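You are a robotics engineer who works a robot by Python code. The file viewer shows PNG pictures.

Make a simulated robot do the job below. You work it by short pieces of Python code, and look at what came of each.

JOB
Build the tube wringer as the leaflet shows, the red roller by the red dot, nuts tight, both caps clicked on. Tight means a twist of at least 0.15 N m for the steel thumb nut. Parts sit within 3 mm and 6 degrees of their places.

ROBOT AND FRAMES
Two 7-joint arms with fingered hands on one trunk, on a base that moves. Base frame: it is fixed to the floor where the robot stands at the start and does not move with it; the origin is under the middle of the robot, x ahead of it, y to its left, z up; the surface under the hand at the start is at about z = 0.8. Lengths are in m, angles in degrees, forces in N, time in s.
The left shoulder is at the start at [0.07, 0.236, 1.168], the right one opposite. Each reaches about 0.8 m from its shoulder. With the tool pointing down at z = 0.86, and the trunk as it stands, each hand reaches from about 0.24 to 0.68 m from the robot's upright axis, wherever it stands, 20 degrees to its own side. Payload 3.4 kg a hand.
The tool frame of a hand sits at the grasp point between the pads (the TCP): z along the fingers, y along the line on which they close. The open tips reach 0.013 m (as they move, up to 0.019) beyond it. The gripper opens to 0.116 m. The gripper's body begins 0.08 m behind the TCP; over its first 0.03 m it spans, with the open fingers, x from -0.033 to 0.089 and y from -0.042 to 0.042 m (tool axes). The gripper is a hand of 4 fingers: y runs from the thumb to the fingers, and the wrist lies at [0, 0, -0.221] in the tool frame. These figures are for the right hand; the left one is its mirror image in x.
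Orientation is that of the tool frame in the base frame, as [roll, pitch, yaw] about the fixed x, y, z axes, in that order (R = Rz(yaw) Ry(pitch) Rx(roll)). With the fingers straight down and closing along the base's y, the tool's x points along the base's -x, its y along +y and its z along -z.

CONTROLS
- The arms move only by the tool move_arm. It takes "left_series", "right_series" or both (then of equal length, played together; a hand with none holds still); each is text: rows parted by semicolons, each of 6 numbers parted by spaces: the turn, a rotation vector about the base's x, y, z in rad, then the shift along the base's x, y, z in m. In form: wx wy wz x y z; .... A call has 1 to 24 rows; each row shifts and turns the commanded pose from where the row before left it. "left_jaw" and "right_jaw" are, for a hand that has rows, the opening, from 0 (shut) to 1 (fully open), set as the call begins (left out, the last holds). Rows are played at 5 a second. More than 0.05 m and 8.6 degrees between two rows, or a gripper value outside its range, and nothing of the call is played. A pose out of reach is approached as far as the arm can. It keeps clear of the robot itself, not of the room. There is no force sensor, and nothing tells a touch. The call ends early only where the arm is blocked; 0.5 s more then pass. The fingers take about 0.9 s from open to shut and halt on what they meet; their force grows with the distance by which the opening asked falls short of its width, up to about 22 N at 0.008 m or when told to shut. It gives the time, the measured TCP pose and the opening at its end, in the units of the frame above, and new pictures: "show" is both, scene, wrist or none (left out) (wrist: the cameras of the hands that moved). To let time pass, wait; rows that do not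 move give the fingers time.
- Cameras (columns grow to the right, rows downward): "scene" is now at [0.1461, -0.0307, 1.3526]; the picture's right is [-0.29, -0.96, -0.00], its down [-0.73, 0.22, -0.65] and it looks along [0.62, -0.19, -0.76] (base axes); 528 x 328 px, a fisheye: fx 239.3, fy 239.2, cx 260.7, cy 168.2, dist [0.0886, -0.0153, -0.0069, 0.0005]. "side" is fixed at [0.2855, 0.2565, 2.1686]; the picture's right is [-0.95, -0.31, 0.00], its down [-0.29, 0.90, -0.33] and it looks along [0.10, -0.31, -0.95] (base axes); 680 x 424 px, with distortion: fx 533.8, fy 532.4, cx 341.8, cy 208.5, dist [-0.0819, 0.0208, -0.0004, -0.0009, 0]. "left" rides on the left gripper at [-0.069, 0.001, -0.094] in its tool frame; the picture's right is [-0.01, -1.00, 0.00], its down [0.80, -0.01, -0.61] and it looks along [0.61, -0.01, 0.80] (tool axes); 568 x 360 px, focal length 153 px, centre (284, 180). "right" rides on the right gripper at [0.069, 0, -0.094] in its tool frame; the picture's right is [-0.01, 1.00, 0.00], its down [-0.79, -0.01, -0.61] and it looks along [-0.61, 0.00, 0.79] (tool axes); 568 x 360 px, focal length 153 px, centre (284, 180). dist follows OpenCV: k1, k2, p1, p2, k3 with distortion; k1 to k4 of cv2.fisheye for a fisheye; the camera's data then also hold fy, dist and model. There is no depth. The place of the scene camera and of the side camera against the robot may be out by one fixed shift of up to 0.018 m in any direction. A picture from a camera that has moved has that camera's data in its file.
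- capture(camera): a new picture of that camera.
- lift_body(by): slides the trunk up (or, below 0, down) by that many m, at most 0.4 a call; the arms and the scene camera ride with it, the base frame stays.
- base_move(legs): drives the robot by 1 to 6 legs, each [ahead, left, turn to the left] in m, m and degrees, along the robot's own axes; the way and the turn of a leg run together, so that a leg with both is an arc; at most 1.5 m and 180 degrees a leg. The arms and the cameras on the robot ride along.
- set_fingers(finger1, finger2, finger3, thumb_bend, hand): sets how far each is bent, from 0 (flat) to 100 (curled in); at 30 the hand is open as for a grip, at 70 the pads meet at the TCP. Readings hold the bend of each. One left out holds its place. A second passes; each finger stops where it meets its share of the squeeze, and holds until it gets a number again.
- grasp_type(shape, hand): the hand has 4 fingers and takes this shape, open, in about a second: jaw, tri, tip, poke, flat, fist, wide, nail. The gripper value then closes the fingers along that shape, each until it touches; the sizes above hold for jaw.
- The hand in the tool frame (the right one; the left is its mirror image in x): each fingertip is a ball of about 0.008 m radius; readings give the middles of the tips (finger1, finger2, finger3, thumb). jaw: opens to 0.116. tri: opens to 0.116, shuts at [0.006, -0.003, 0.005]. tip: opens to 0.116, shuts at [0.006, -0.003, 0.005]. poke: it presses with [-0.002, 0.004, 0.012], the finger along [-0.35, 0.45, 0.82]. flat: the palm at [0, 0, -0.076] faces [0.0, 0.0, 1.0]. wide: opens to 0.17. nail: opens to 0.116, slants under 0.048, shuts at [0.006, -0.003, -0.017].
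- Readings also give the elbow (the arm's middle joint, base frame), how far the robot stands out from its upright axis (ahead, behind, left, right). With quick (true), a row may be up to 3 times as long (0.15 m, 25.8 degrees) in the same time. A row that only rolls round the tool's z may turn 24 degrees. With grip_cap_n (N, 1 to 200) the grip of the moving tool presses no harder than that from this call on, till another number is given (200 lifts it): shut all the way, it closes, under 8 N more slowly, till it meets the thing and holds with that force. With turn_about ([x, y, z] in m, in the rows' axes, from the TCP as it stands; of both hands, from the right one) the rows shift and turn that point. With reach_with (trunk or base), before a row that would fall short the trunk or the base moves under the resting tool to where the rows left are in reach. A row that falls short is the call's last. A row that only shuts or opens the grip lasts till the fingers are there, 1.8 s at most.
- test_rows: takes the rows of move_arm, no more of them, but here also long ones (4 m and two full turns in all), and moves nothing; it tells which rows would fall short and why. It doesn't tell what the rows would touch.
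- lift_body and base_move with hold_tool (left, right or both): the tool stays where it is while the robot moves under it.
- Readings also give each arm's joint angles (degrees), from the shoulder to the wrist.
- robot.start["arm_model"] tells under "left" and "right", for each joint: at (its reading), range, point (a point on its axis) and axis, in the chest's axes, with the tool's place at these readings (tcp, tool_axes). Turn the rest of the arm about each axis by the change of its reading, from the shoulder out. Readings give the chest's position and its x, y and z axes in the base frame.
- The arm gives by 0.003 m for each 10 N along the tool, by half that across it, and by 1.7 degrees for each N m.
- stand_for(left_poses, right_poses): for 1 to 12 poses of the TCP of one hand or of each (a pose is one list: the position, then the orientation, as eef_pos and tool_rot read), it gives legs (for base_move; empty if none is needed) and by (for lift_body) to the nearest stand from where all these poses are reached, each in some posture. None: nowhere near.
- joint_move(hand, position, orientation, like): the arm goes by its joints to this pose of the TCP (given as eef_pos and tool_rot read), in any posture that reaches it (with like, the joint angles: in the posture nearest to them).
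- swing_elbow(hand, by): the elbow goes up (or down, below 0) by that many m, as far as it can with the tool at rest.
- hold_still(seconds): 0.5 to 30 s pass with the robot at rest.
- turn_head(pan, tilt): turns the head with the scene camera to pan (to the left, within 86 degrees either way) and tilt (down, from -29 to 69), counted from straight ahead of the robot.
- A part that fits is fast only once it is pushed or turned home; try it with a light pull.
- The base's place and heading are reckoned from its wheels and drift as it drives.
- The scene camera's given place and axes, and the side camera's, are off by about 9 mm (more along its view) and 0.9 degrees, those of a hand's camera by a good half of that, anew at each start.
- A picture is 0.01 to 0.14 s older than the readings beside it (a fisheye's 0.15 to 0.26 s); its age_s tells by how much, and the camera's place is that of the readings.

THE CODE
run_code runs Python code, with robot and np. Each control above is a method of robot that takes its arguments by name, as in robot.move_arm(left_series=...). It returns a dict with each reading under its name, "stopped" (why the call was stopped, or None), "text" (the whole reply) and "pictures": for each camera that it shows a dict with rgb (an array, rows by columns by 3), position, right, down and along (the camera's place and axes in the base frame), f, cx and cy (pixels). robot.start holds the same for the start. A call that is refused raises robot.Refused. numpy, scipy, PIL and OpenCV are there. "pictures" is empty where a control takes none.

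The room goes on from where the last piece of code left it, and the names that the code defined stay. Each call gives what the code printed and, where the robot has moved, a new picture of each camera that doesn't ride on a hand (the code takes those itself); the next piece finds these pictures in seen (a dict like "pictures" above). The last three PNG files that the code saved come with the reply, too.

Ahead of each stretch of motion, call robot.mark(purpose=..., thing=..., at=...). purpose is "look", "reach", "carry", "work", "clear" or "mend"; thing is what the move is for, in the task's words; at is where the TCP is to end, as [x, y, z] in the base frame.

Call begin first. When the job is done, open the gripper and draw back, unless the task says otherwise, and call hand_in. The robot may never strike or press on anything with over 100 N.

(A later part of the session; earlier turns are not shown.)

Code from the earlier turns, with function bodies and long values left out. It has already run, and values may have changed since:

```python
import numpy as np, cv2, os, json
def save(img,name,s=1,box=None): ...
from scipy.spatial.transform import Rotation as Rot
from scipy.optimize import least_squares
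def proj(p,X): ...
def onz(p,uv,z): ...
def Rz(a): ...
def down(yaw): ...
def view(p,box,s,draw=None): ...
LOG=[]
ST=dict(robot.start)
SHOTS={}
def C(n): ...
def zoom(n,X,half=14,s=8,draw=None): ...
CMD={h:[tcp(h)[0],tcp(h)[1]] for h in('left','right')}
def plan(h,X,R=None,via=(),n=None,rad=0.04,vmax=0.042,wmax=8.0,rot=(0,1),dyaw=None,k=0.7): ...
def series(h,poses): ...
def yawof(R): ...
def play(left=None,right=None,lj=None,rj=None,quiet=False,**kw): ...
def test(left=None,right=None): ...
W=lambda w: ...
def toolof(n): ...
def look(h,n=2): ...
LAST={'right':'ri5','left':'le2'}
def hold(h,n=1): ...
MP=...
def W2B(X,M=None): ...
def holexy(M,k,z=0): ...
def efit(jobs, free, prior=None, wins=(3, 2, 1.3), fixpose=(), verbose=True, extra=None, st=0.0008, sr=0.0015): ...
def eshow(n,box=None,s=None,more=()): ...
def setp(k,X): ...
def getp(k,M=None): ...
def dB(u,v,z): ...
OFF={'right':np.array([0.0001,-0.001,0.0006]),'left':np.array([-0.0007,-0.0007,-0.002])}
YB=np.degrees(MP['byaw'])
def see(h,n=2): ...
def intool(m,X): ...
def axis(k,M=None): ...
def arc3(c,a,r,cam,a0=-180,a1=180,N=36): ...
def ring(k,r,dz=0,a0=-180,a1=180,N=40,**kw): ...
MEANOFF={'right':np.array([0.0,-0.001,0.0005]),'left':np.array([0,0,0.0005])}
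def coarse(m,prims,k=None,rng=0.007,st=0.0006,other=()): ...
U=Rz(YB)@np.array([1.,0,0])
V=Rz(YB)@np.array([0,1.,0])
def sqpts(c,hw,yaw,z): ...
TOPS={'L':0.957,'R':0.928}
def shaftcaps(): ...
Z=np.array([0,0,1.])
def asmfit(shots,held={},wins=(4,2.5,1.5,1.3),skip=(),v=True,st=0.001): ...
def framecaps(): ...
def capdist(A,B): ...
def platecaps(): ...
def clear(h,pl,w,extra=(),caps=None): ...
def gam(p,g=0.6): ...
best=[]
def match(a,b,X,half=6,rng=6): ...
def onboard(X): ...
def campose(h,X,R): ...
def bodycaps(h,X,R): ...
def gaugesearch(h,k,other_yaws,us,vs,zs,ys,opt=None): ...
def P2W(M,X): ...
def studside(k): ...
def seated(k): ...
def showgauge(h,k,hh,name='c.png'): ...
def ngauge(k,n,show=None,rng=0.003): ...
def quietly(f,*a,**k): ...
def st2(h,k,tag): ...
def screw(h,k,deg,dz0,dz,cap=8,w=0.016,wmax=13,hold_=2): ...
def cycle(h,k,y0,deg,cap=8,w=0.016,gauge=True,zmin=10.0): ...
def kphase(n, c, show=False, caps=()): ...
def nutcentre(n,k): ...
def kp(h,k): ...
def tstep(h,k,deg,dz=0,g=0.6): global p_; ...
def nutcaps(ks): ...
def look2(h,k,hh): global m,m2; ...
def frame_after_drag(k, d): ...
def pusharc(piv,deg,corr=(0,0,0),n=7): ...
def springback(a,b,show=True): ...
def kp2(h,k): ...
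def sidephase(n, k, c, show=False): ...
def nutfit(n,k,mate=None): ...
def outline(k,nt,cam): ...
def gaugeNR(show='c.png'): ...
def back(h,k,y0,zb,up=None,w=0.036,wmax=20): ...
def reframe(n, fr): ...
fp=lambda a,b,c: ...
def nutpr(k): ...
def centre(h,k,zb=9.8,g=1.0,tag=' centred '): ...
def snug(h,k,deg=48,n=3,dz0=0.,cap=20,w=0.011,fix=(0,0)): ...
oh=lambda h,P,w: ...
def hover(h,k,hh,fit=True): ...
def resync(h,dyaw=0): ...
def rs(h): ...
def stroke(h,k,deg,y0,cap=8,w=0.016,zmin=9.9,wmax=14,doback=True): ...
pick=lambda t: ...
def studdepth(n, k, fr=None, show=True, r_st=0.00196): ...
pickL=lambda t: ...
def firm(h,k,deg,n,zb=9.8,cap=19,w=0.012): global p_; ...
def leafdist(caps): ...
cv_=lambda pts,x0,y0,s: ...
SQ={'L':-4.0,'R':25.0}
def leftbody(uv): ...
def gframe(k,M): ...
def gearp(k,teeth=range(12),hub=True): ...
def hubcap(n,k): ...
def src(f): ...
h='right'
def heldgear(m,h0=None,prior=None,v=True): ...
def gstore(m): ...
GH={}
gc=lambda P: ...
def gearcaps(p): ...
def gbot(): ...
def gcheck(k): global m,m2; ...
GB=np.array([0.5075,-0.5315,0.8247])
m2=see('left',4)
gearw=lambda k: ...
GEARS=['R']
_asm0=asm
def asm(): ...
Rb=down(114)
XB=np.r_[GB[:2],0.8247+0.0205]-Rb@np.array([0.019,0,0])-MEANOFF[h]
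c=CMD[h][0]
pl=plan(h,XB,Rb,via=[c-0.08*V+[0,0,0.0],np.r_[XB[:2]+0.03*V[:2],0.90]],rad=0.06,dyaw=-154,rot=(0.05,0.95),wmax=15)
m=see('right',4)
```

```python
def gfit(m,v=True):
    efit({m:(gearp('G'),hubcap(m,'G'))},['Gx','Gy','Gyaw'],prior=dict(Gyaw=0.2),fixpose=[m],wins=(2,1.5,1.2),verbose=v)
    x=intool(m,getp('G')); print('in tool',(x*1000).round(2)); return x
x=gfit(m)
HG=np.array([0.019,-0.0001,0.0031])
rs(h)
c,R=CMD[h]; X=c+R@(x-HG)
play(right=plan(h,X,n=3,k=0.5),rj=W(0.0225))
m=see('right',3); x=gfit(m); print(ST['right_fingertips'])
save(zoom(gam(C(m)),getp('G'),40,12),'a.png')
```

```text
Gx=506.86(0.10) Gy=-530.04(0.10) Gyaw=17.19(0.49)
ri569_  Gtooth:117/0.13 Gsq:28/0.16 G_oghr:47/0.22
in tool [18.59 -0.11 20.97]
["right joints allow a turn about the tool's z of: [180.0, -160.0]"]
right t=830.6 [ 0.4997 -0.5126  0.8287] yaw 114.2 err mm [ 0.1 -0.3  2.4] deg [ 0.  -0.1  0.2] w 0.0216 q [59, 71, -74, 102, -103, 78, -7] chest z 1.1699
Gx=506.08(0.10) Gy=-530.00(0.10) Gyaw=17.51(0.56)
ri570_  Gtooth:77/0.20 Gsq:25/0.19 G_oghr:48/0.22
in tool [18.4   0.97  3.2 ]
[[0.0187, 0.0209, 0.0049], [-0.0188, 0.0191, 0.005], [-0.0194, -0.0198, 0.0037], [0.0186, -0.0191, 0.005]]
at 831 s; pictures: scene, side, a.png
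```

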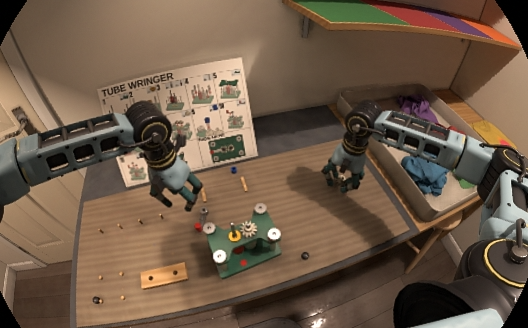

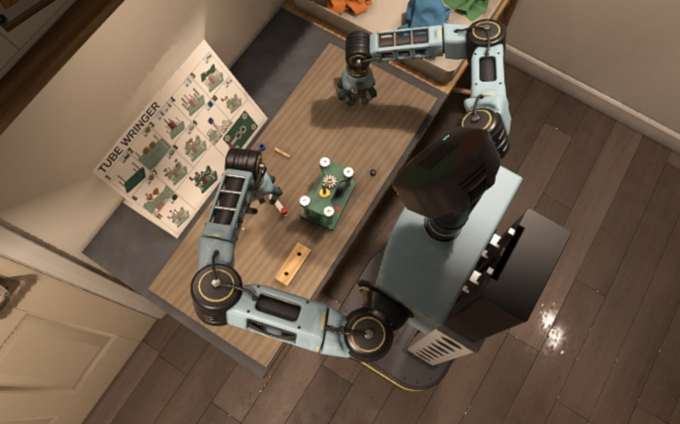

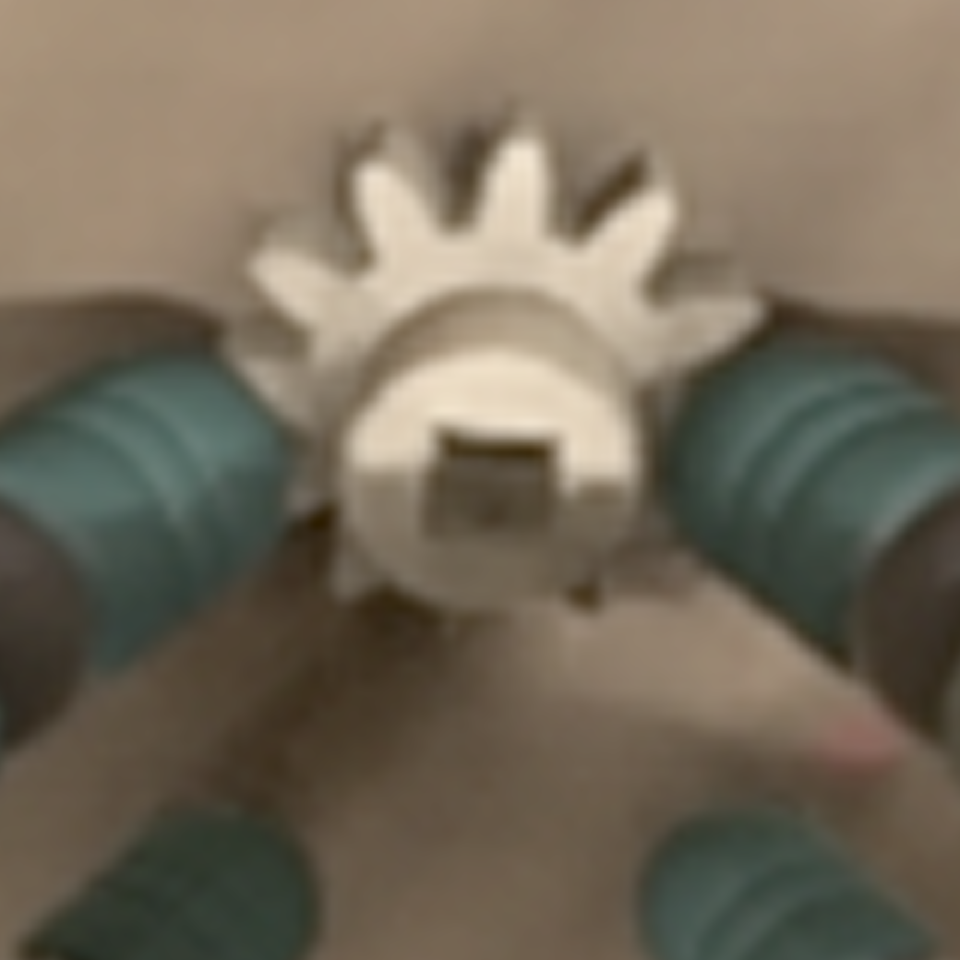

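```python
gstore(m); GH['p']=np.array([0.0188,0.0004,0.0038])
play(right=hold(h,2),rj=W(0.0115),quiet=True)
f=ST['right_fingertips']; print(f)
if 0.028<f[0][1]-f[3][1]<0.036:
    Rg=down(YB+90.5); XG=np.r_[holexy(MP,'L')[:2],0.9795]-Rg@GH['p']-np.array([0.0003,-0.0012,0.0006])
    robot.mark(purpose='carry',thing='gear',at=(XG-[0,0,0.06]).tolist())
    rs(h); c=CMD[h][0]
    pl=plan(h,XG,Rg,via=[c+[0,0,0.09],np.r_[XG[:2]-0.12*V[:2],0.992]],rad=0.06,dyaw=-30,rot=(0.15,0.9))
    cl=[round(capdist(gc(P),framecaps()+platecaps())*1000) for P in pl]
    print(len(pl),clear(h,pl,0.016),cl)
    if min(cl)>3:
        play(right=pl)
        gcheck('L')
```

```text
gear in tool [18.4   0.97  3.2 ] tilt uv [0. 0.] yaw rel frame 24.5
["right joints allow a turn about the tool's z of: [180.0, -160.0]"]
[[0.0185, 0.0171, 0.0051], [-0.0193, 0.0079, 0.0021], [-0.0184, -0.0081, 0.0024], [0.0181, -0.0162, 0.005]]
   resync [-0.3 -0.1  1. ]
15 [197, 197, 197, 188, 166, 136, 105, 79, 65, 63, 46, 24, 18, 18, 15] [248, 248, 243, 226, 198, 164, 131, 101, 77, 63, 54, 37, 13, 4, 8]
["right joints allow a turn about the tool's z of: [80.0, -250.0]"]
right t=835.9 [ 0.4836 -0.1583  0.9846] yaw 83.7 err mm [0.1 1.4 1.9] deg [-0.2  0.   0.2] w 0.0105 q [87, 24, -81, 117, -89, 99, 86] chest z 1.1695
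frame: shift [ 1.9 -4.6] turn 7.4
Gx=482.27(0.19) Gy=-176.16(0.48) Gz=980.55(0.84) Gyaw=-8.30(1.74) Gtx=0.57(2.45) Gty=2.07(2.08)
ri572_  Gtooth:33/0.39 Gsq:18/0.20 G_oghr:22/0.26
gear in tool [17.12  0.83  3.85] tilt uv [0.3 2.1] yaw rel frame -1.3
bottom rel shaft [1.4275 3.7891 7.5569] [[0.0196, 0.0146, 0.0045], [-0.0189, 0.0118, 0.0046], [-0.0188, -0.0136, 0.0038], [0.0194, -0.0133, 0.0048]]
at 836 s; pictures: scene, side, a.png, b.png
```

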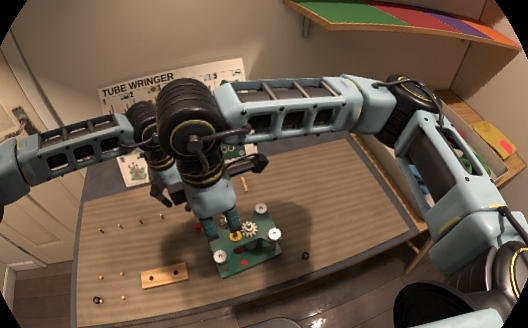

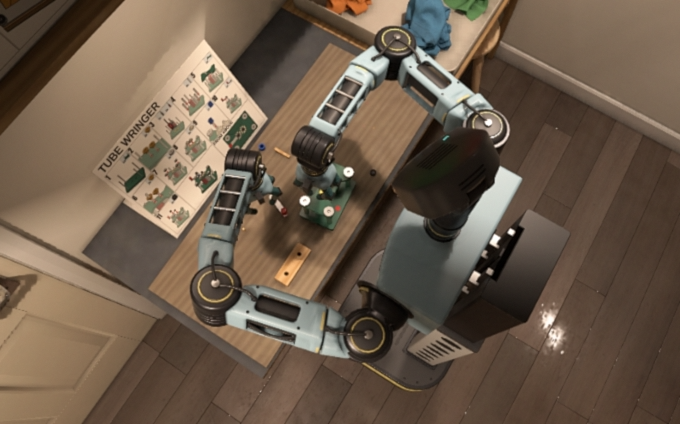

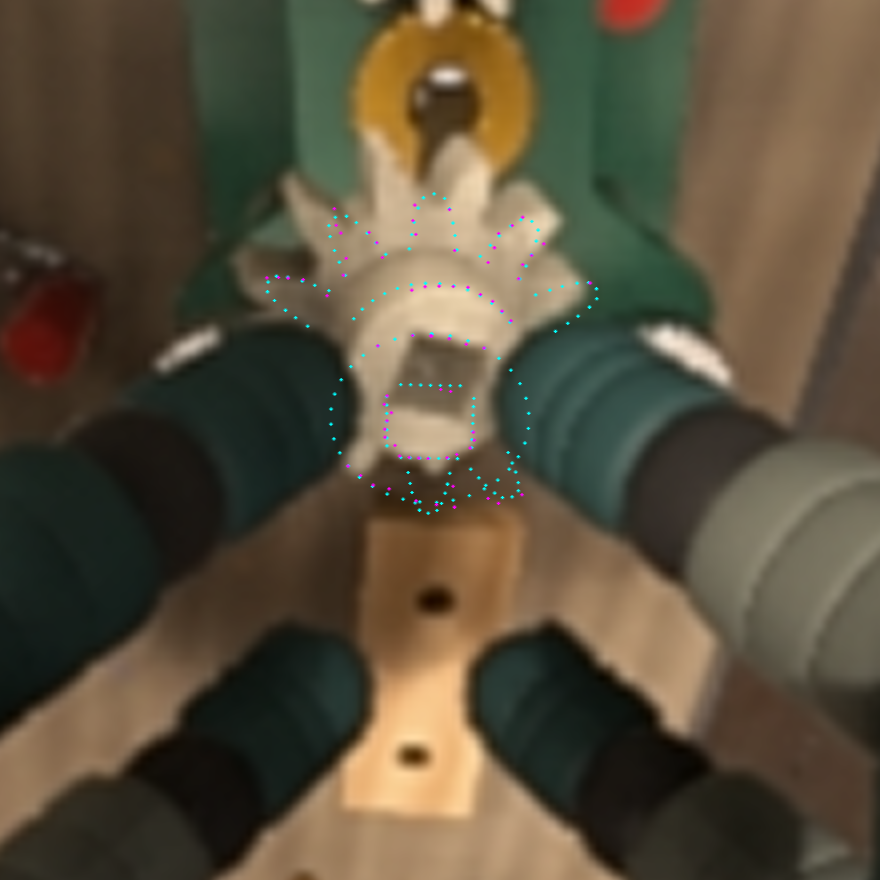

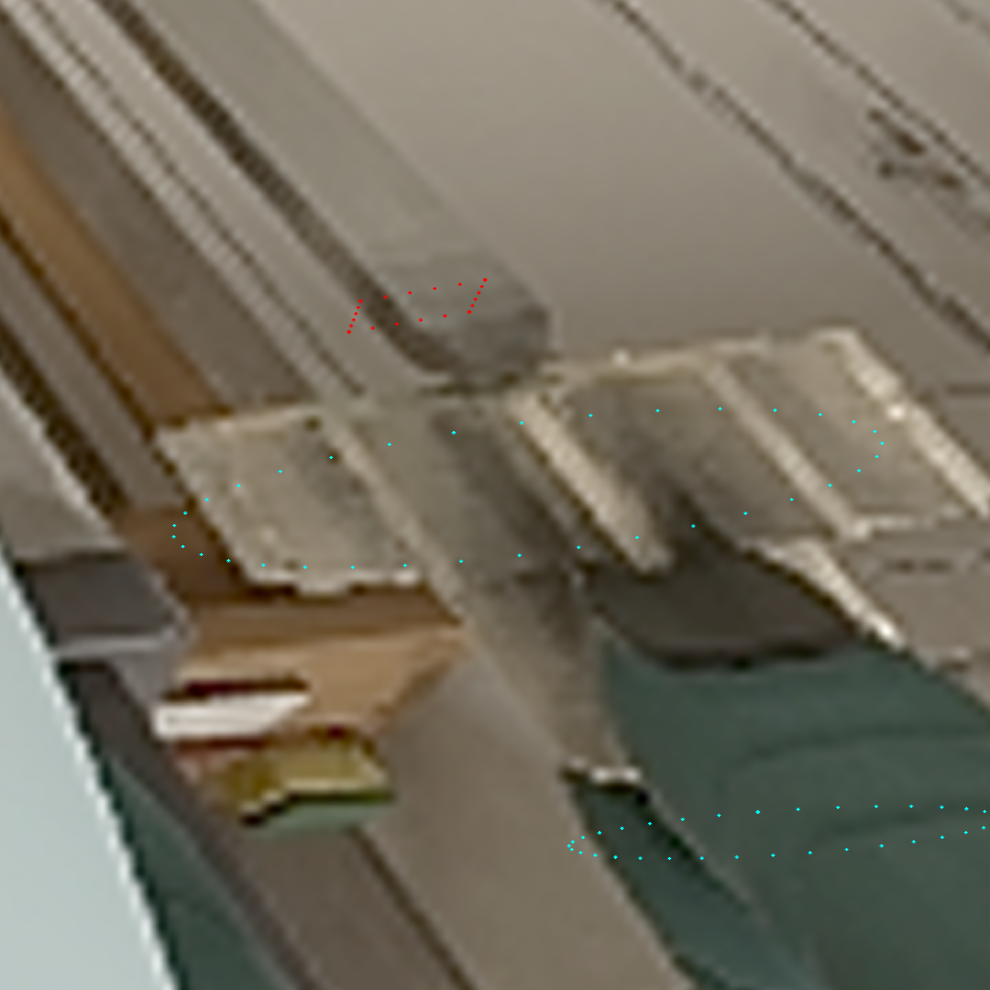

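```python
t,R=toolof(m); p=C(m)
# corners of the square hole in the right picture
cs=np.array([(408,333),(490,350),(473,418),(388,402)])/8+[230,110]-0.5+0.0625
for zt in(0.005,0.006,0.007,0.008):
    P=onz(p,cs,t[2]-zt); print(zt,(intool(m,P.mean(0))*1000).round(1),[round(np.linalg.norm(P[i]-P[i-1])*1000,1) for i in range(4)],[round((np.degrees(np.arctan2(*(P[i]-P[i-1])[1::-1]))-YB+45)%90-45,1) for i in range(4)])
P=onz(p,cs,t[2]-0.0068); GH['p']=intool(m,P.mean(0)); GH['a']=R.T@Z; GH['yaw']=-13+YB-yawof(R)
heldgear(m,prior=dict(Gz=0.0015))
print('bottom rel shaft',(W2B(gbot())-W2B(np.r_[holexy(MP,'L')[:2],TOPS['L']]))*1000)
k='L'
save(eshow(m,box=(230,110,340,220),s=8),'a.png')
save(zoom(gam(C(m2)),gbot(),50,11,draw=[(sqpts(holexy(MP,k),0.0035,np.radians(YB+SQ[k]),TOPS[k]-0.003),(255,0,0)),(arc3(gbot(),axis('G'),0.0179,C(m2)['position']),(0,255,255)),(arc3(gbot()+0.006*axis('G'),axis('G'),0.0179,C(m2)['position']),(0,255,0)),(arc3(getp('G'),axis('G'),0.0092,C(m2)['position']),(0,255,255))]),'b.png')
```

```text
0.005 [21.2  1.8  5.1] [np.float64(7.3), np.float64(7.6), np.float64(7.2), np.float64(8.1)] [np.float64(-15.7), np.float64(-13.0), np.float64(-11.5), np.float64(-12.3)]
0.006 [20.7  1.8  6.1] [np.float64(7.4), np.float64(7.6), np.float64(7.3), np.float64(8.2)] [np.float64(-15.7), np.float64(-13.0), np.float64(-11.5), np.float64(-12.3)]
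0.007 [20.1  1.8  7.1] [np.float64(7.5), np.float64(7.7), np.float64(7.3), np.float64(8.3)] [np.float64(-15.7), np.float64(-13.0), np.float64(-11.5), np.float64(-12.3)]
0.008 [19.6  1.8  8.1] [np.float64(7.5), np.float64(7.8), np.float64(7.4), np.float64(8.4)] [np.float64(-15.7), np.float64(-13.0), np.float64(-11.5), np.float64(-12.3)]
Gx=481.03(0.20) Gy=-178.69(0.53) Gz=976.81(1.06) Gyaw=-23.12(1.07) Gtx=-3.91(1.74) Gty=1.39(1.40)
ri572_  Gtooth:55/0.28 Gsq:21/0.11 G_oghr:31/0.30
gear in tool [19.77  1.77  7.59] tilt uv [-4.   0.9] yaw rel frame -16.1
bottom rel shaft [1.7241 1.4665 3.8496]
at 836 s; pictures: a.png, b.png
```

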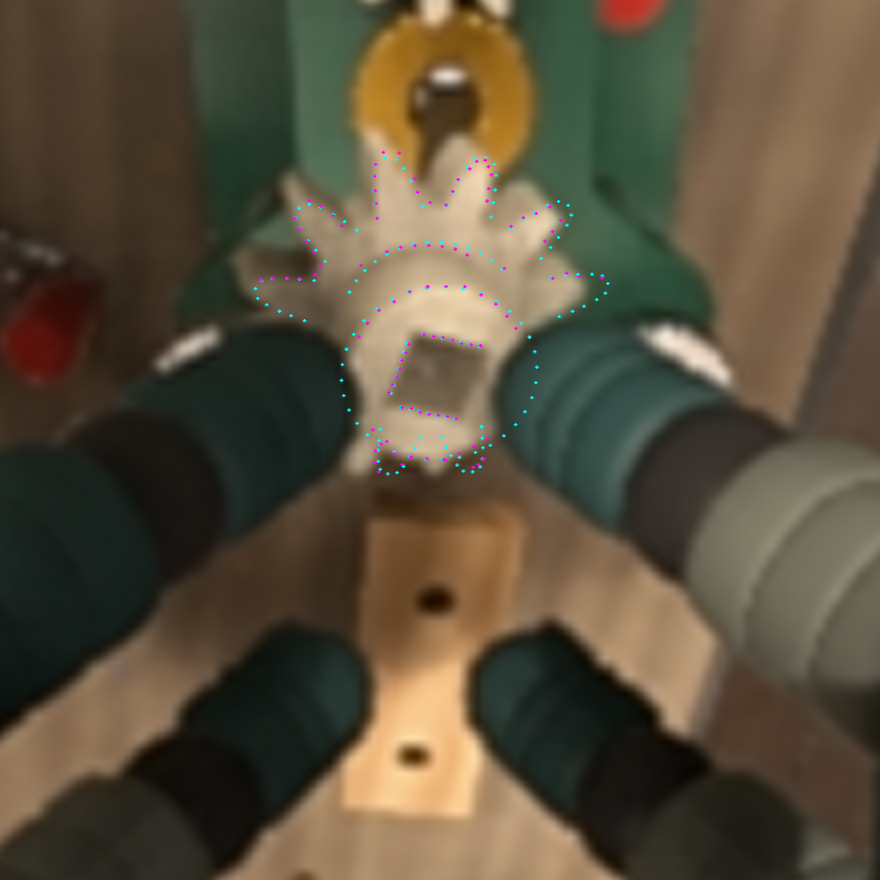

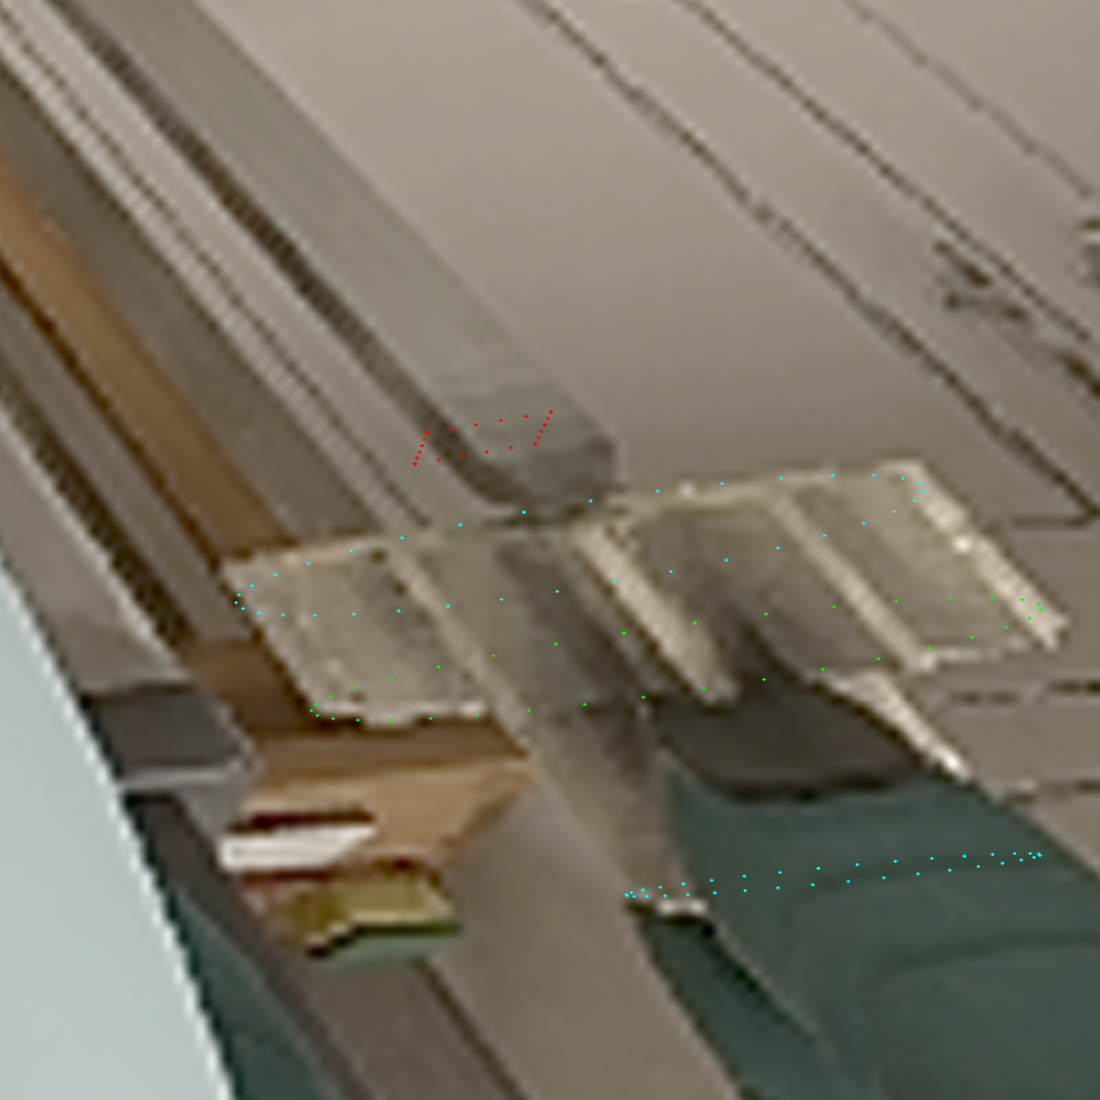

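```python
pL=C(m2); pR=C(m)
uv=proj(pL,gbot())[0]; o=np.array([round(uv[0])-50,round(uv[1])-50])
Tb=(np.array([(228,568),(393,550),(583,530),(775,490),(905,468)])+.5)/11-.5+o
Tt=(np.array([(318,712),(490,705),(725,690),(922,660),(1055,635)])+.5)/11-.5+o
cs=(np.array([(408,333),(490,350),(473,418),(388,402)])+.5)/8-.5+[230,110]
tipsR=(np.array([(262,288),(303,202),(385,150),(483,160),(556,213),(588,290)])+.5)/8-.5+[230,110]
def gpts(M,th,r,z):
    P,e1,e2,a=gframe('G',M); th=np.radians(np.array(th)); return P+a*z+r*(np.outer(np.cos(th),e1)+np.outer(np.sin(th),e2))
keys=['Gx','Gy','Gz','Gyaw','Gtx','Gty']
def near(p,uv,M,r,z,step,off=0):
    th=np.arange(0,360,step)+off; q=proj(p,gpts(M,th,r,z)); return th[np.linalg.norm(q[None]-uv[:,None],axis=2).argmin(1)]
thc=near(pR,cs,MP,0.00565,0,90,45); thR=near(pR,tipsR,MP,0.0179,-0.0099,30); print(thc,thR)
for t0 in range(0,180,30):
    thL=t0-30*np.arange(5)
    def f(x):
        M=dict(MP); M.update(zip(keys,x[:6])); q=dict(pL); q['position']=pL['position']+x[6:9]
        return np.r_[(proj(q,gpts(M,thL,0.0178,-0.0159))-Tb).ravel()/0.7,(proj(q,gpts(M,thL,0.0178,-0.0099))-Tt).ravel()/0.7,(proj(pR,gpts(M,thc,0.00555,0))-cs).ravel()/0.4,(proj(pR,gpts(M,thR,0.0179,-0.0099))-tipsR).ravel()/0.6,x[6:9]/0.0008]
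    r=least_squares(f,np.r_[[MP[k] for k in keys],0,0,0],x_scale=0.001)
    M=dict(MP); M.update(zip(keys,r.x[:6])); a=axis('G',M); b=getp('G',M)-0.016*a
    print(t0,round(r.cost,1),'tool',(intool(m,getp('G',M))*1000).round(1),'tilt',np.degrees(a@Rz(YB))[:2].round(1),'yaw',round(np.degrees(M['Gyaw'])-YB,1),'bot',((W2B(b)-W2B(np.r_[holexy(MP,'L')[:2],TOPS['L']]))*1000).round(1),(r.x[6:]*1000).round(1))
    if t0==0 or r.cost<best[0]: best=(r.cost,M,r.x[6:].copy(),r.fun.copy())
print(best[3].round(1))
```

```text
[315 225 135  45] [  0 330 300 270 240 210]
0 2003.5 tool [20.   1.9  7.8] tilt [21.7 -5.2] yaw 14.5 bot [-5.6  2.9  4.8] [-3.6 -6.5 -4.4]
30 800.1 tool [19.5  1.8  7.9] tilt [12.  -0.4] yaw 2.5 bot [-2.8  2.   3.8] [-4.1 -5.6 -4.3]
60 224.5 tool [19.   1.8  8.9] tilt [-1.8  2.8] yaw -11.1 bot [1.  1.7 2.5] [-3.4 -3.4 -3.2]
90 87.5 tool [19.2  1.9  8.8] tilt [-14.1   1.4] yaw -21.8 bot [4.4 1.9 3.1] [-2.5  0.2 -0.4]
120 302.1 tool [20.1  2.   7.6] tilt [-21.5  -3.3] yaw -28.1 bot [6.4 2.3 5. ] [-3.1  4.6  2.7]
150 945.8 tool [21.1  1.8  6.6] tilt [-26.1  -9. ] yaw -35.4 bot [7.8 2.9 6.8] [-5.1  8.6  5.1]
[ 4.7  1.1  0.5  2.2  1.1  1.9  1.8  3.3  1.4  2.9  3.2 -2.6 -0.5 -2.  -4.1 -2.1 -2.7 -1.7 -3.  -2.   3.2 -0.8  1.  -0.1 -3.5  0.5  0.2  0.2 -3.2 -0.7 -0.7
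  0.4  0.8  1.5  0.4  0.2  0.  -0.4 -0.8 -0.5 -3.1  0.2 -0.5]
at 836 s; pictures: none, as the robot has not moved
```

```python
for t0 in (60,90,120):
    thL=t0-30*np.arange(5)
    def f(x):
        M=dict(MP); M.update(zip(keys,x[:6])); q=dict(pL); q['position']=pL['position']+x[6:9]
        return np.r_[(proj(q,gpts(M,thL,0.0179,x[9]))-Tb).ravel()/0.7,(proj(q,gpts(M,thL,0.0179,x[10]))-Tt).ravel()/0.7,(proj(pR,gpts(M,thc,0.00555,0))-cs).ravel()/0.6,(proj(pR,gpts(M,thR,0.0179,x[10]))-tipsR).ravel()/0.8,x[6:9]/0.0012,(x[10]+0.0099)/0.0007]
    r=least_squares(f,np.r_[[MP[k] for k in keys],0,0,0,-0.016,-0.0099],x_scale=0.001)
    M=dict(MP); M.update(zip(keys,r.x[:6])); a=axis('G',M); b=getp('G',M)+r.x[9]*a
    print(t0,round(r.cost,1),'tool',(intool(m,getp('G',M))*1000).round(1),'tilt',np.degrees(a@Rz(YB))[:2].round(1),'yaw',round(np.degrees(M['Gyaw'])-YB,1),'bot',((W2B(b)-W2B(np.r_[holexy(MP,'L')[:2],TOPS['L']]))*1000).round(1),(r.x[6:]*1000).round(1))
    if t0==90: best=(r.cost,M,r.x[6:].copy(),r.fun.copy())
print(best[3].round(1))
M=best[1]; q=dict(pL); q['position']=pL['position']+best[2][:3]; zb,zt=best[2][3:]
th=np.arange(0,360,30)
dr=[(np.vstack([gpts(M,th,0.0179,z) for z in np.linspace(zb,zt,5)]),(0,255,255)),(gpts(M,np.arange(0,360,10),0.0092,0),(255,0,255)),(gpts(M,np.arange(45,360,90),0.00565,0),(255,255,0))]
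save(view(gam(q),(o[0],o[1],o[0]+110,o[1]+100),10,dr+[(sqpts(holexy(MP,'L'),0.0035,np.radians(YB-4),0.954),(255,0,0))]),'b.png')
save(view(pR,(250,115,320,185),14,dr),'a.png')
```

```text
60 138.7 tool [19.  2.  9.] tilt [-2.8  3.2] yaw -9.7 bot [1.2 1.5 1.3] [ -4.9  -3.5  -3.7 -17.2  -9.6]
90 30.8 tool [19.3  2.   8.7] tilt [-15.4   1.7] yaw -22.6 bot [5.1 1.7 2. ] [ -2.6  -0.3  -0.5 -17.4  -9.7]
120 191.5 tool [20.2  2.   7.4] tilt [-23.5  -3.5] yaw -30.7 bot [7.7 2.4 3.8] [ -2.4   3.9   2.7 -17.8 -10.2]
[ 2.5 -1.6 -1.2 -0.2 -0.3 -0.3  0.3  1.1 -0.5  0.5  3.6 -1.2  0.7  0.1 -2.1  0.4 -0.4  0.9 -1.1  0.2  2.4 -0.6  0.7 -0.  -2.4  0.3  0.2  0.1 -2.5 -0.6 -0.4
  0.2  0.9  1.1  0.5  0.2 -0.1 -0.2 -0.9 -0.3 -2.1 -0.2 -0.5  0.2]
at 836 s; pictures: b.png, a.png
```

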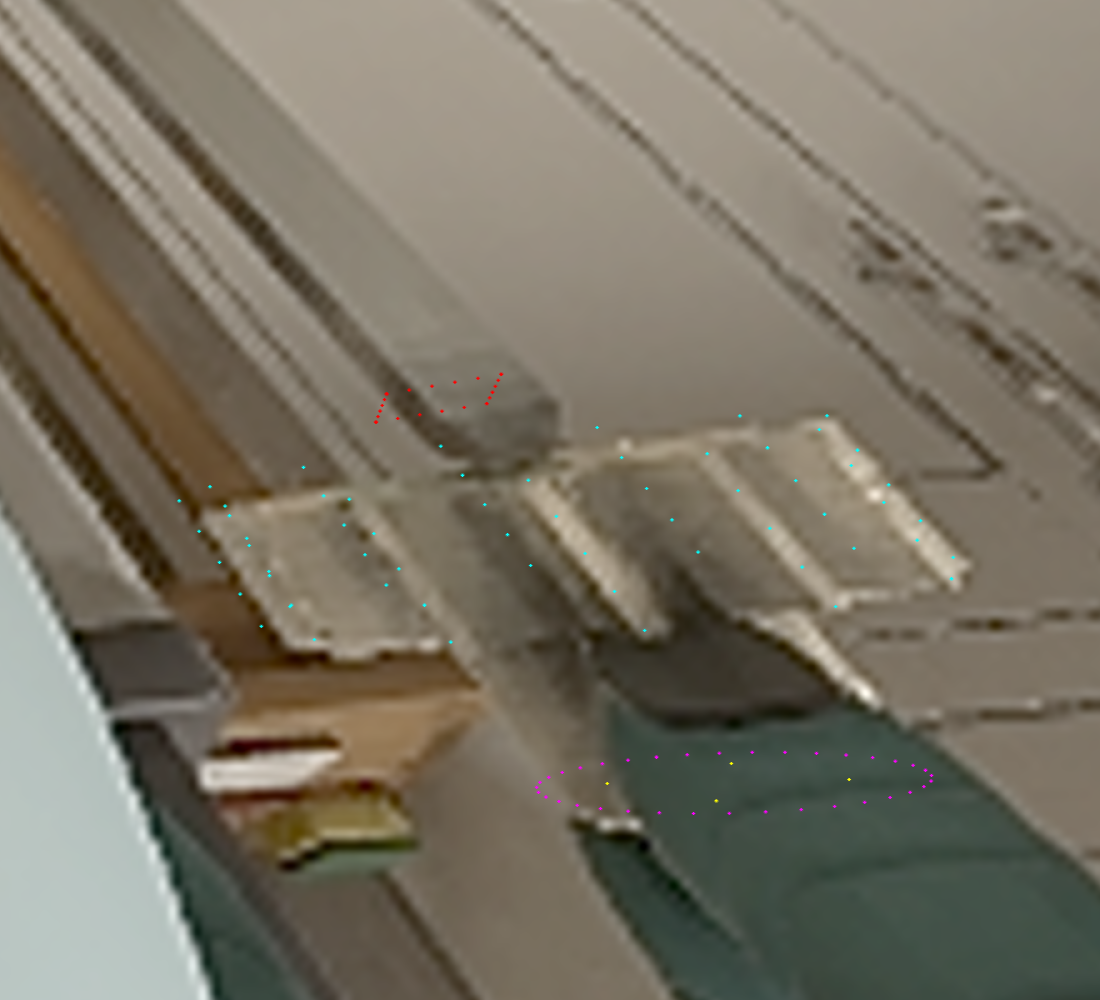

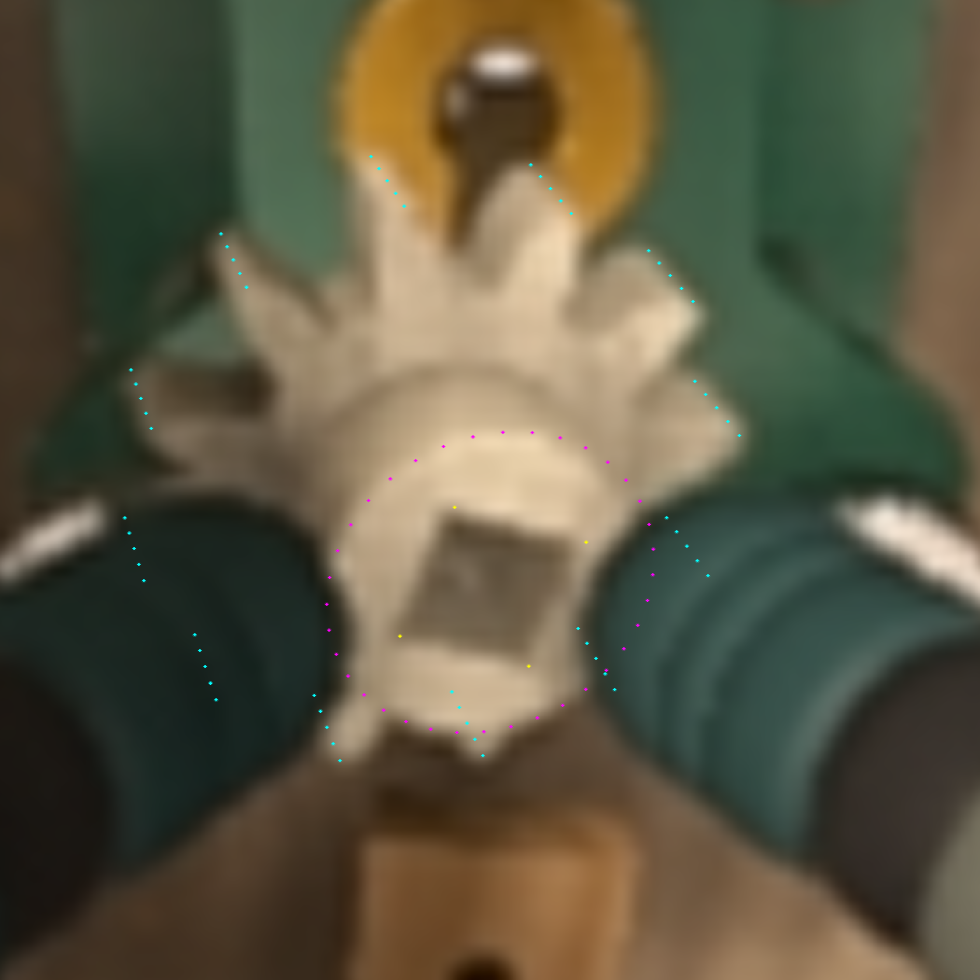

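```python
mo,m2o=m,m2
ma=look('right',3); mb=look('left',3)
print(ST['time'],SHOTS[ma].get('age_s'),SHOTS[mo].keys())
A=view(SHOTS[mo],(250,115,320,185),7); B=view(SHOTS[ma],(250,115,320,185),7)
A2=view(gam(SHOTS[m2o]),(o[0],o[1],o[0]+110,o[1]+100),4.45); B2=view(gam(SHOTS[mb]),(o[0],o[1],o[0]+110,o[1]+100),4.45)
save(np.vstack([np.hstack([A,B])[:,:978],np.hstack([A2,B2])[:,:978]]),'a.png')
LAST['right']=mo; LAST['left']=m2o
print(LOG[-1][1])
```

```text
835.9 0.044 dict_keys(['position', 'right', 'down', 'along', 'f', 'cx', 'cy', 'age_s', 'rgb', 'cam', 'st'])
time: 835.9
left_eef_pos: [0.6296, -0.1122, 0.8936]
left_tool_rot: [-179.7, -0.3, 137.9]
left_gripper_width: 0.0347
left_shape: jaw
left_bend: [58.0, 59.0, 58.0, 58.0]
left_fingertips: [[-0.0188, 0.0239, 0.0041], [0.0192, 0.0249, 0.0042], [0.0185, -0.025, 0.0052], [-0.018, -0.0249, 0.0036]]
left_joint angles: [97.3, 23.2, -108.2, 91.8, -83.3, 74.6, -51.8]
left_elbow: [0.5498, 0.1725, 1.1936]
right_eef_pos: [0.4836, -0.1583, 0.9846]
right_tool_rot: [-180.0, -0.2, -96.3]
right_gripper_width: 0.0105
right_shape: jaw
right_bend: [66.0, 68.0, 67.0, 67.0]
right_fingertips: [[0.0196, 0.0146, 0.0045], [-0.0189, 0.0118, 0.0046], [-0.0188, -0.0136, 0.0038], [0.0194, -0.0133, 0.0048]]
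right_joint angles: [87.2, 23.7, -80.8, 117.2, -88.7, 98.6, 85.9]
right_elbow: [0.3979, -0.4483, 1.1616]
right joints allow a turn about the tool's z of: [80.0, -250.0]
trunk travel left (down, up): [-0.676, 0.264]
robot x, y, heading: [0.1527, -0.0573, -13.8]
stands out: [0.565, 0.263, 0.389, 0.378]
chest position: [0.1561, -0.0588, 1.1695]
chest axes: [[0.9713, -0.238, -0.0029], [0.238, 0.9713, -0.0002], [0.0029, -0.0005, 1.0]]
head pan, tilt: [-16.9, 49.6]
at 836 s; pictures: a.png
```

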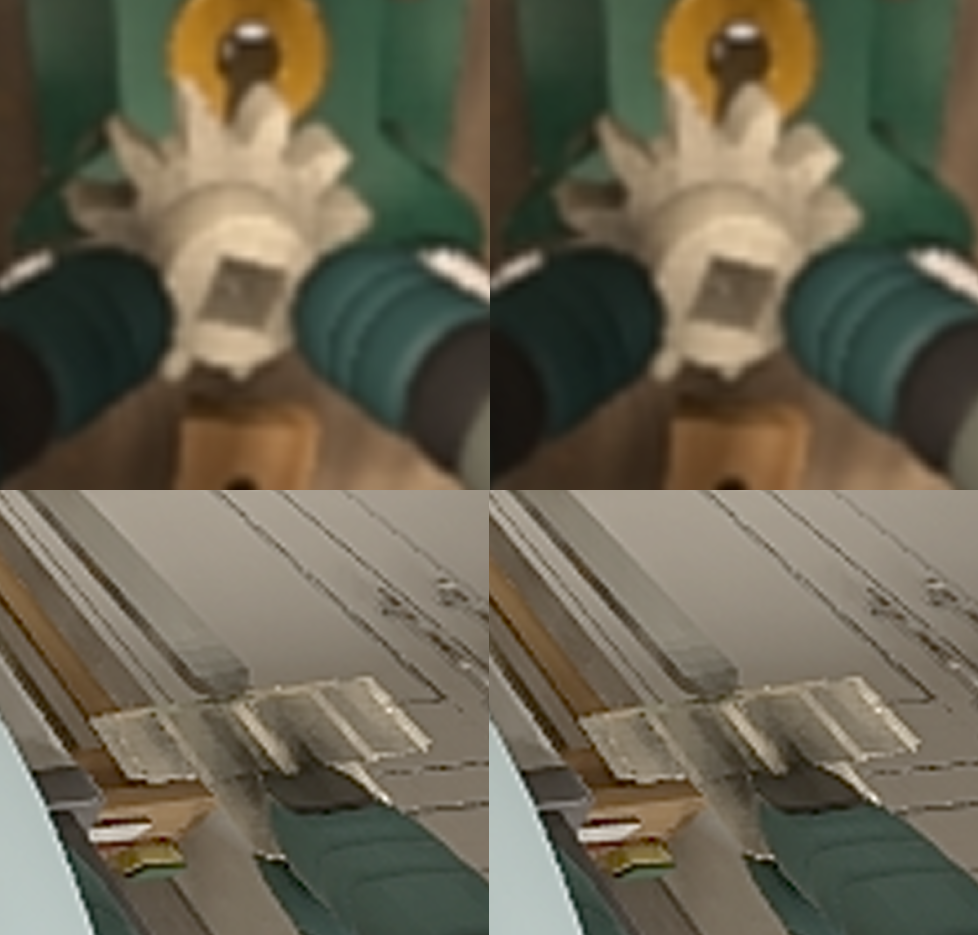

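```python
X=np.r_[holexy(MP,'L')[:2],0.957]
ims=[]
for n in ['ri560_','ri562_','ri564_','ri566_','ri568_','le567_']:
    dr=[(sqpts(X,0.0035,np.radians(YB-4),0.954),(255,0,0)),(sqpts(X,0.0015,np.radians(YB-4),0.957),(0,255,0)),(sqpts(X,0.0035,np.radians(YB-4),0.9015),(0,255,255))]
    ims.append(zoom(gam(C(n)),X-[0,0,0.004],16,13,dr))
save(np.vstack([np.hstack(ims[:3]),np.hstack(ims[3:])]),'a.png')
dr=[(sqpts(X,0.0035,np.radians(YB-4),z),(255,0,0)) for z in(0.9015,0.93,0.954)]
save(view(gam(pR),(270,112,305,150),25,dr),'b.png')
```

```text
at 836 s; pictures: a.png, b.png
```

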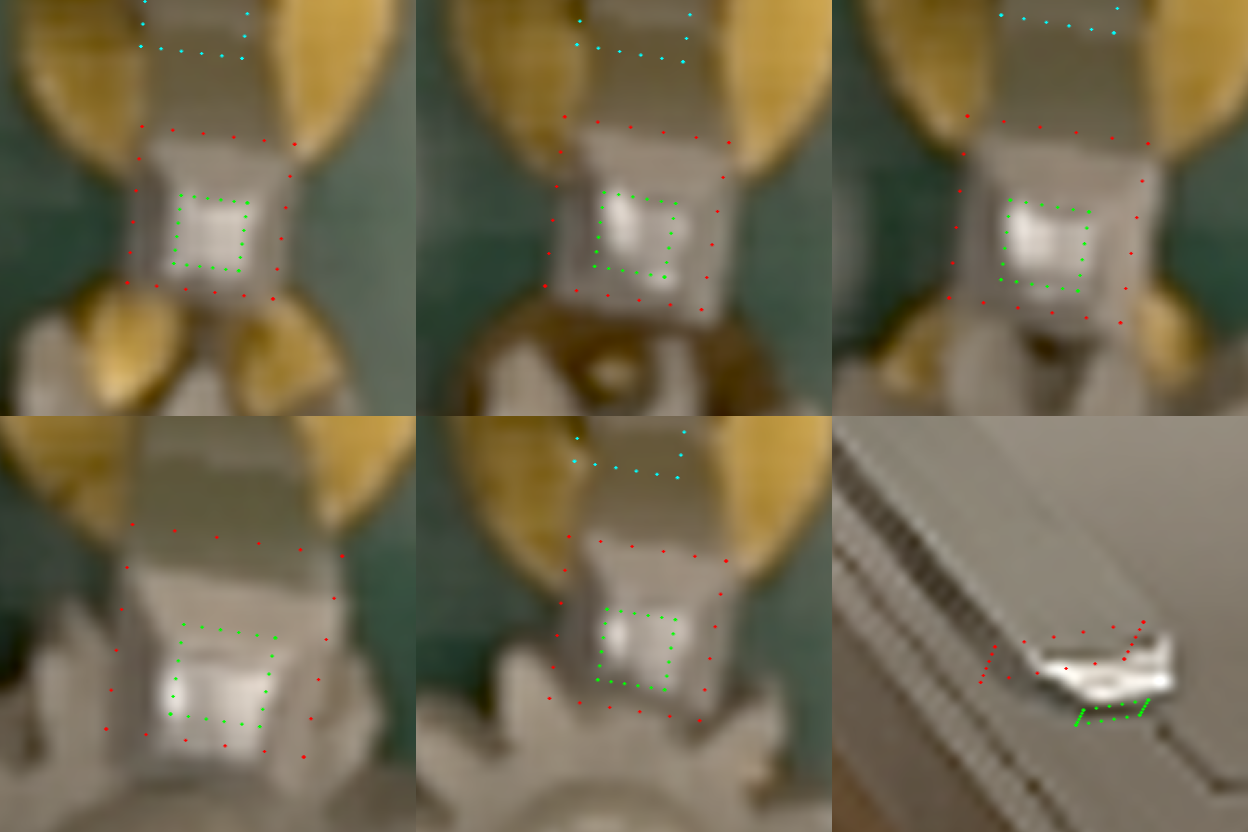

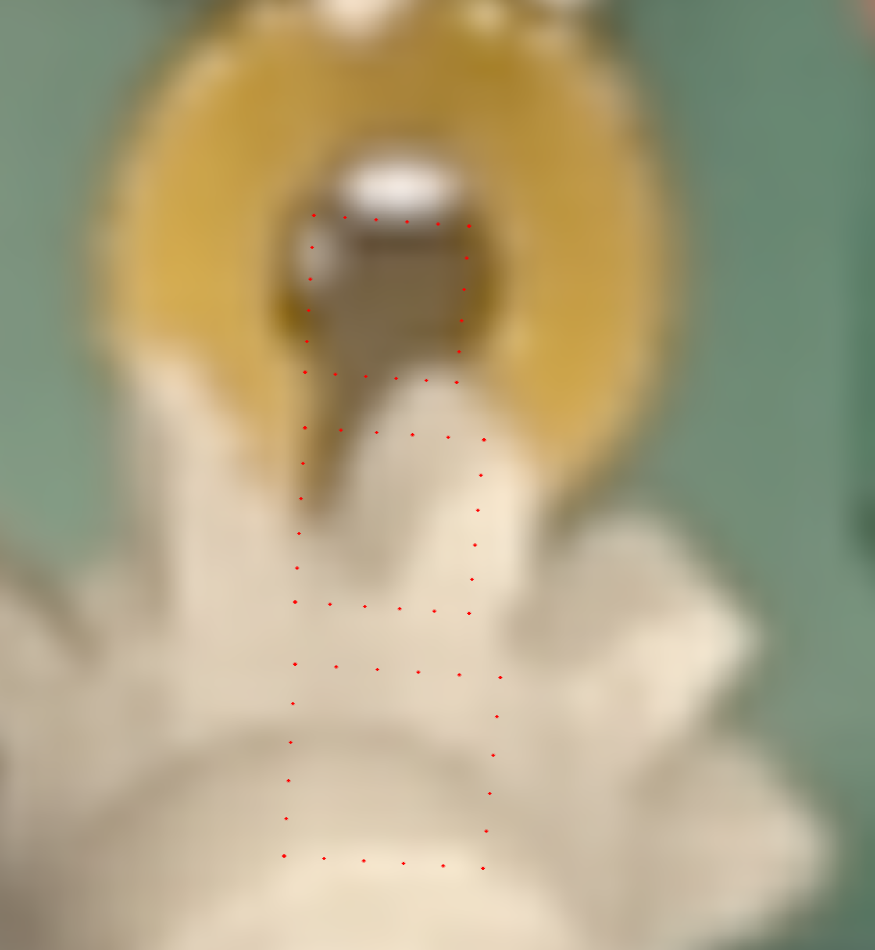

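```python
MP.update({k:best[1][k] for k in keys}); m=mo; gstore(m)
GT=0.0174
def gbot(): return getp('G')-axis('G')*GT
hb=intool(m,gbot()); print(hb*1000)
def pivot(h,hp,ds,tv=0,tu=0,yaw=0,fr=None):
    # ds: list of offsets (mm, frame axes) of the tool point hp; tv: lean of the top toward +u; tu: lean toward +v
    c,R=CMD[h]; P=c+R@hp; out=[]; n=len(ds)
    for i,d in enumerate(ds):
        s=(i+1)/n if fr is None else fr[i]
        Rn=Rz(yaw*s)@Rot.from_rotvec(np.radians(tv*s)*V-np.radians(tu*s)*U).as_matrix()@R
        out.append((P+dB(*d)-Rn@hp,Rn))
    return out
rs(h)
pl=pivot(h,hb,[(-1.6,-0.9,-0.2),(-3.6,-2.1,-0.6),(-5.4,-3.1,-1.2),(-5.4,-3.1,-2.6)],tv=8,yaw=12,fr=[0.3,0.65,0.9,1])
print([round(capdist(oh(h,P,0.012),oh('left',CMD['left'],0.034))*1000) for P in pl], (pl[-1][1]@GH['a'])@Rz(YB))
test(right=pl)
```

```text
gear in tool [19.26  1.96  8.68] tilt uv [-15.4   1.7] yaw rel frame -22.6
[19.7947 -2.7306 25.4319]
[52, 53, 51, 49] [-0.136  -0.0003  0.9907]
every row is in reach
right fingertips at the last pose, as now bent (base frame): [[0.464, -0.183, 0.977], [0.463, -0.144, 0.978], [0.488, -0.142, 0.974], [0.491, -0.18, 0.973]]
at 836 s; pictures: scene, side
```

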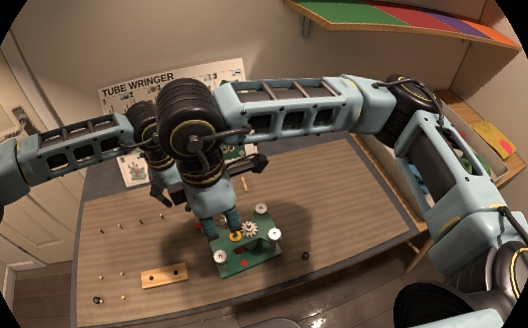

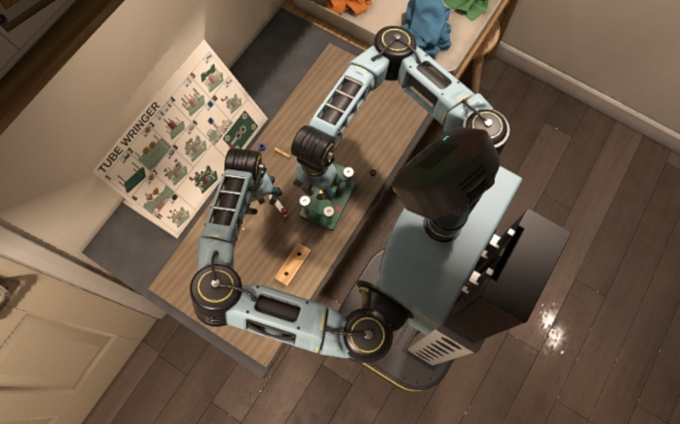

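```python
robot.mark(purpose='mend',thing='gear',at=pl[-1][0].tolist())
play(right=pl)
m2=see('left',4); m=see('right',4)
print(ST['right_fingertips'])
save(view(gam(C(m2)),(o[0]-5,o[1]-5,o[0]+110,o[1]+100),9),'b.png')
save(view(C(m),(240,105,330,205),10),'a.png')
```

```text
["right joints allow a turn about the tool's z of: [100.0, -240.0]"]
right t=837.3 [ 0.4784 -0.1623  0.981 ] yaw 95.7 err mm [1.3 0.1 0.7] deg [0.  0.1 0.2] w 0.0123 q [87, 23, -82, 112, -82, 100, 71] chest z 1.1708
[[0.019, 0.0138, 0.0055], [-0.0186, 0.0142, 0.0055], [-0.0195, -0.0142, 0.0048], [0.0191, -0.0139, 0.0042]]
at 837 s; pictures: scene, side, b.png, a.png
```

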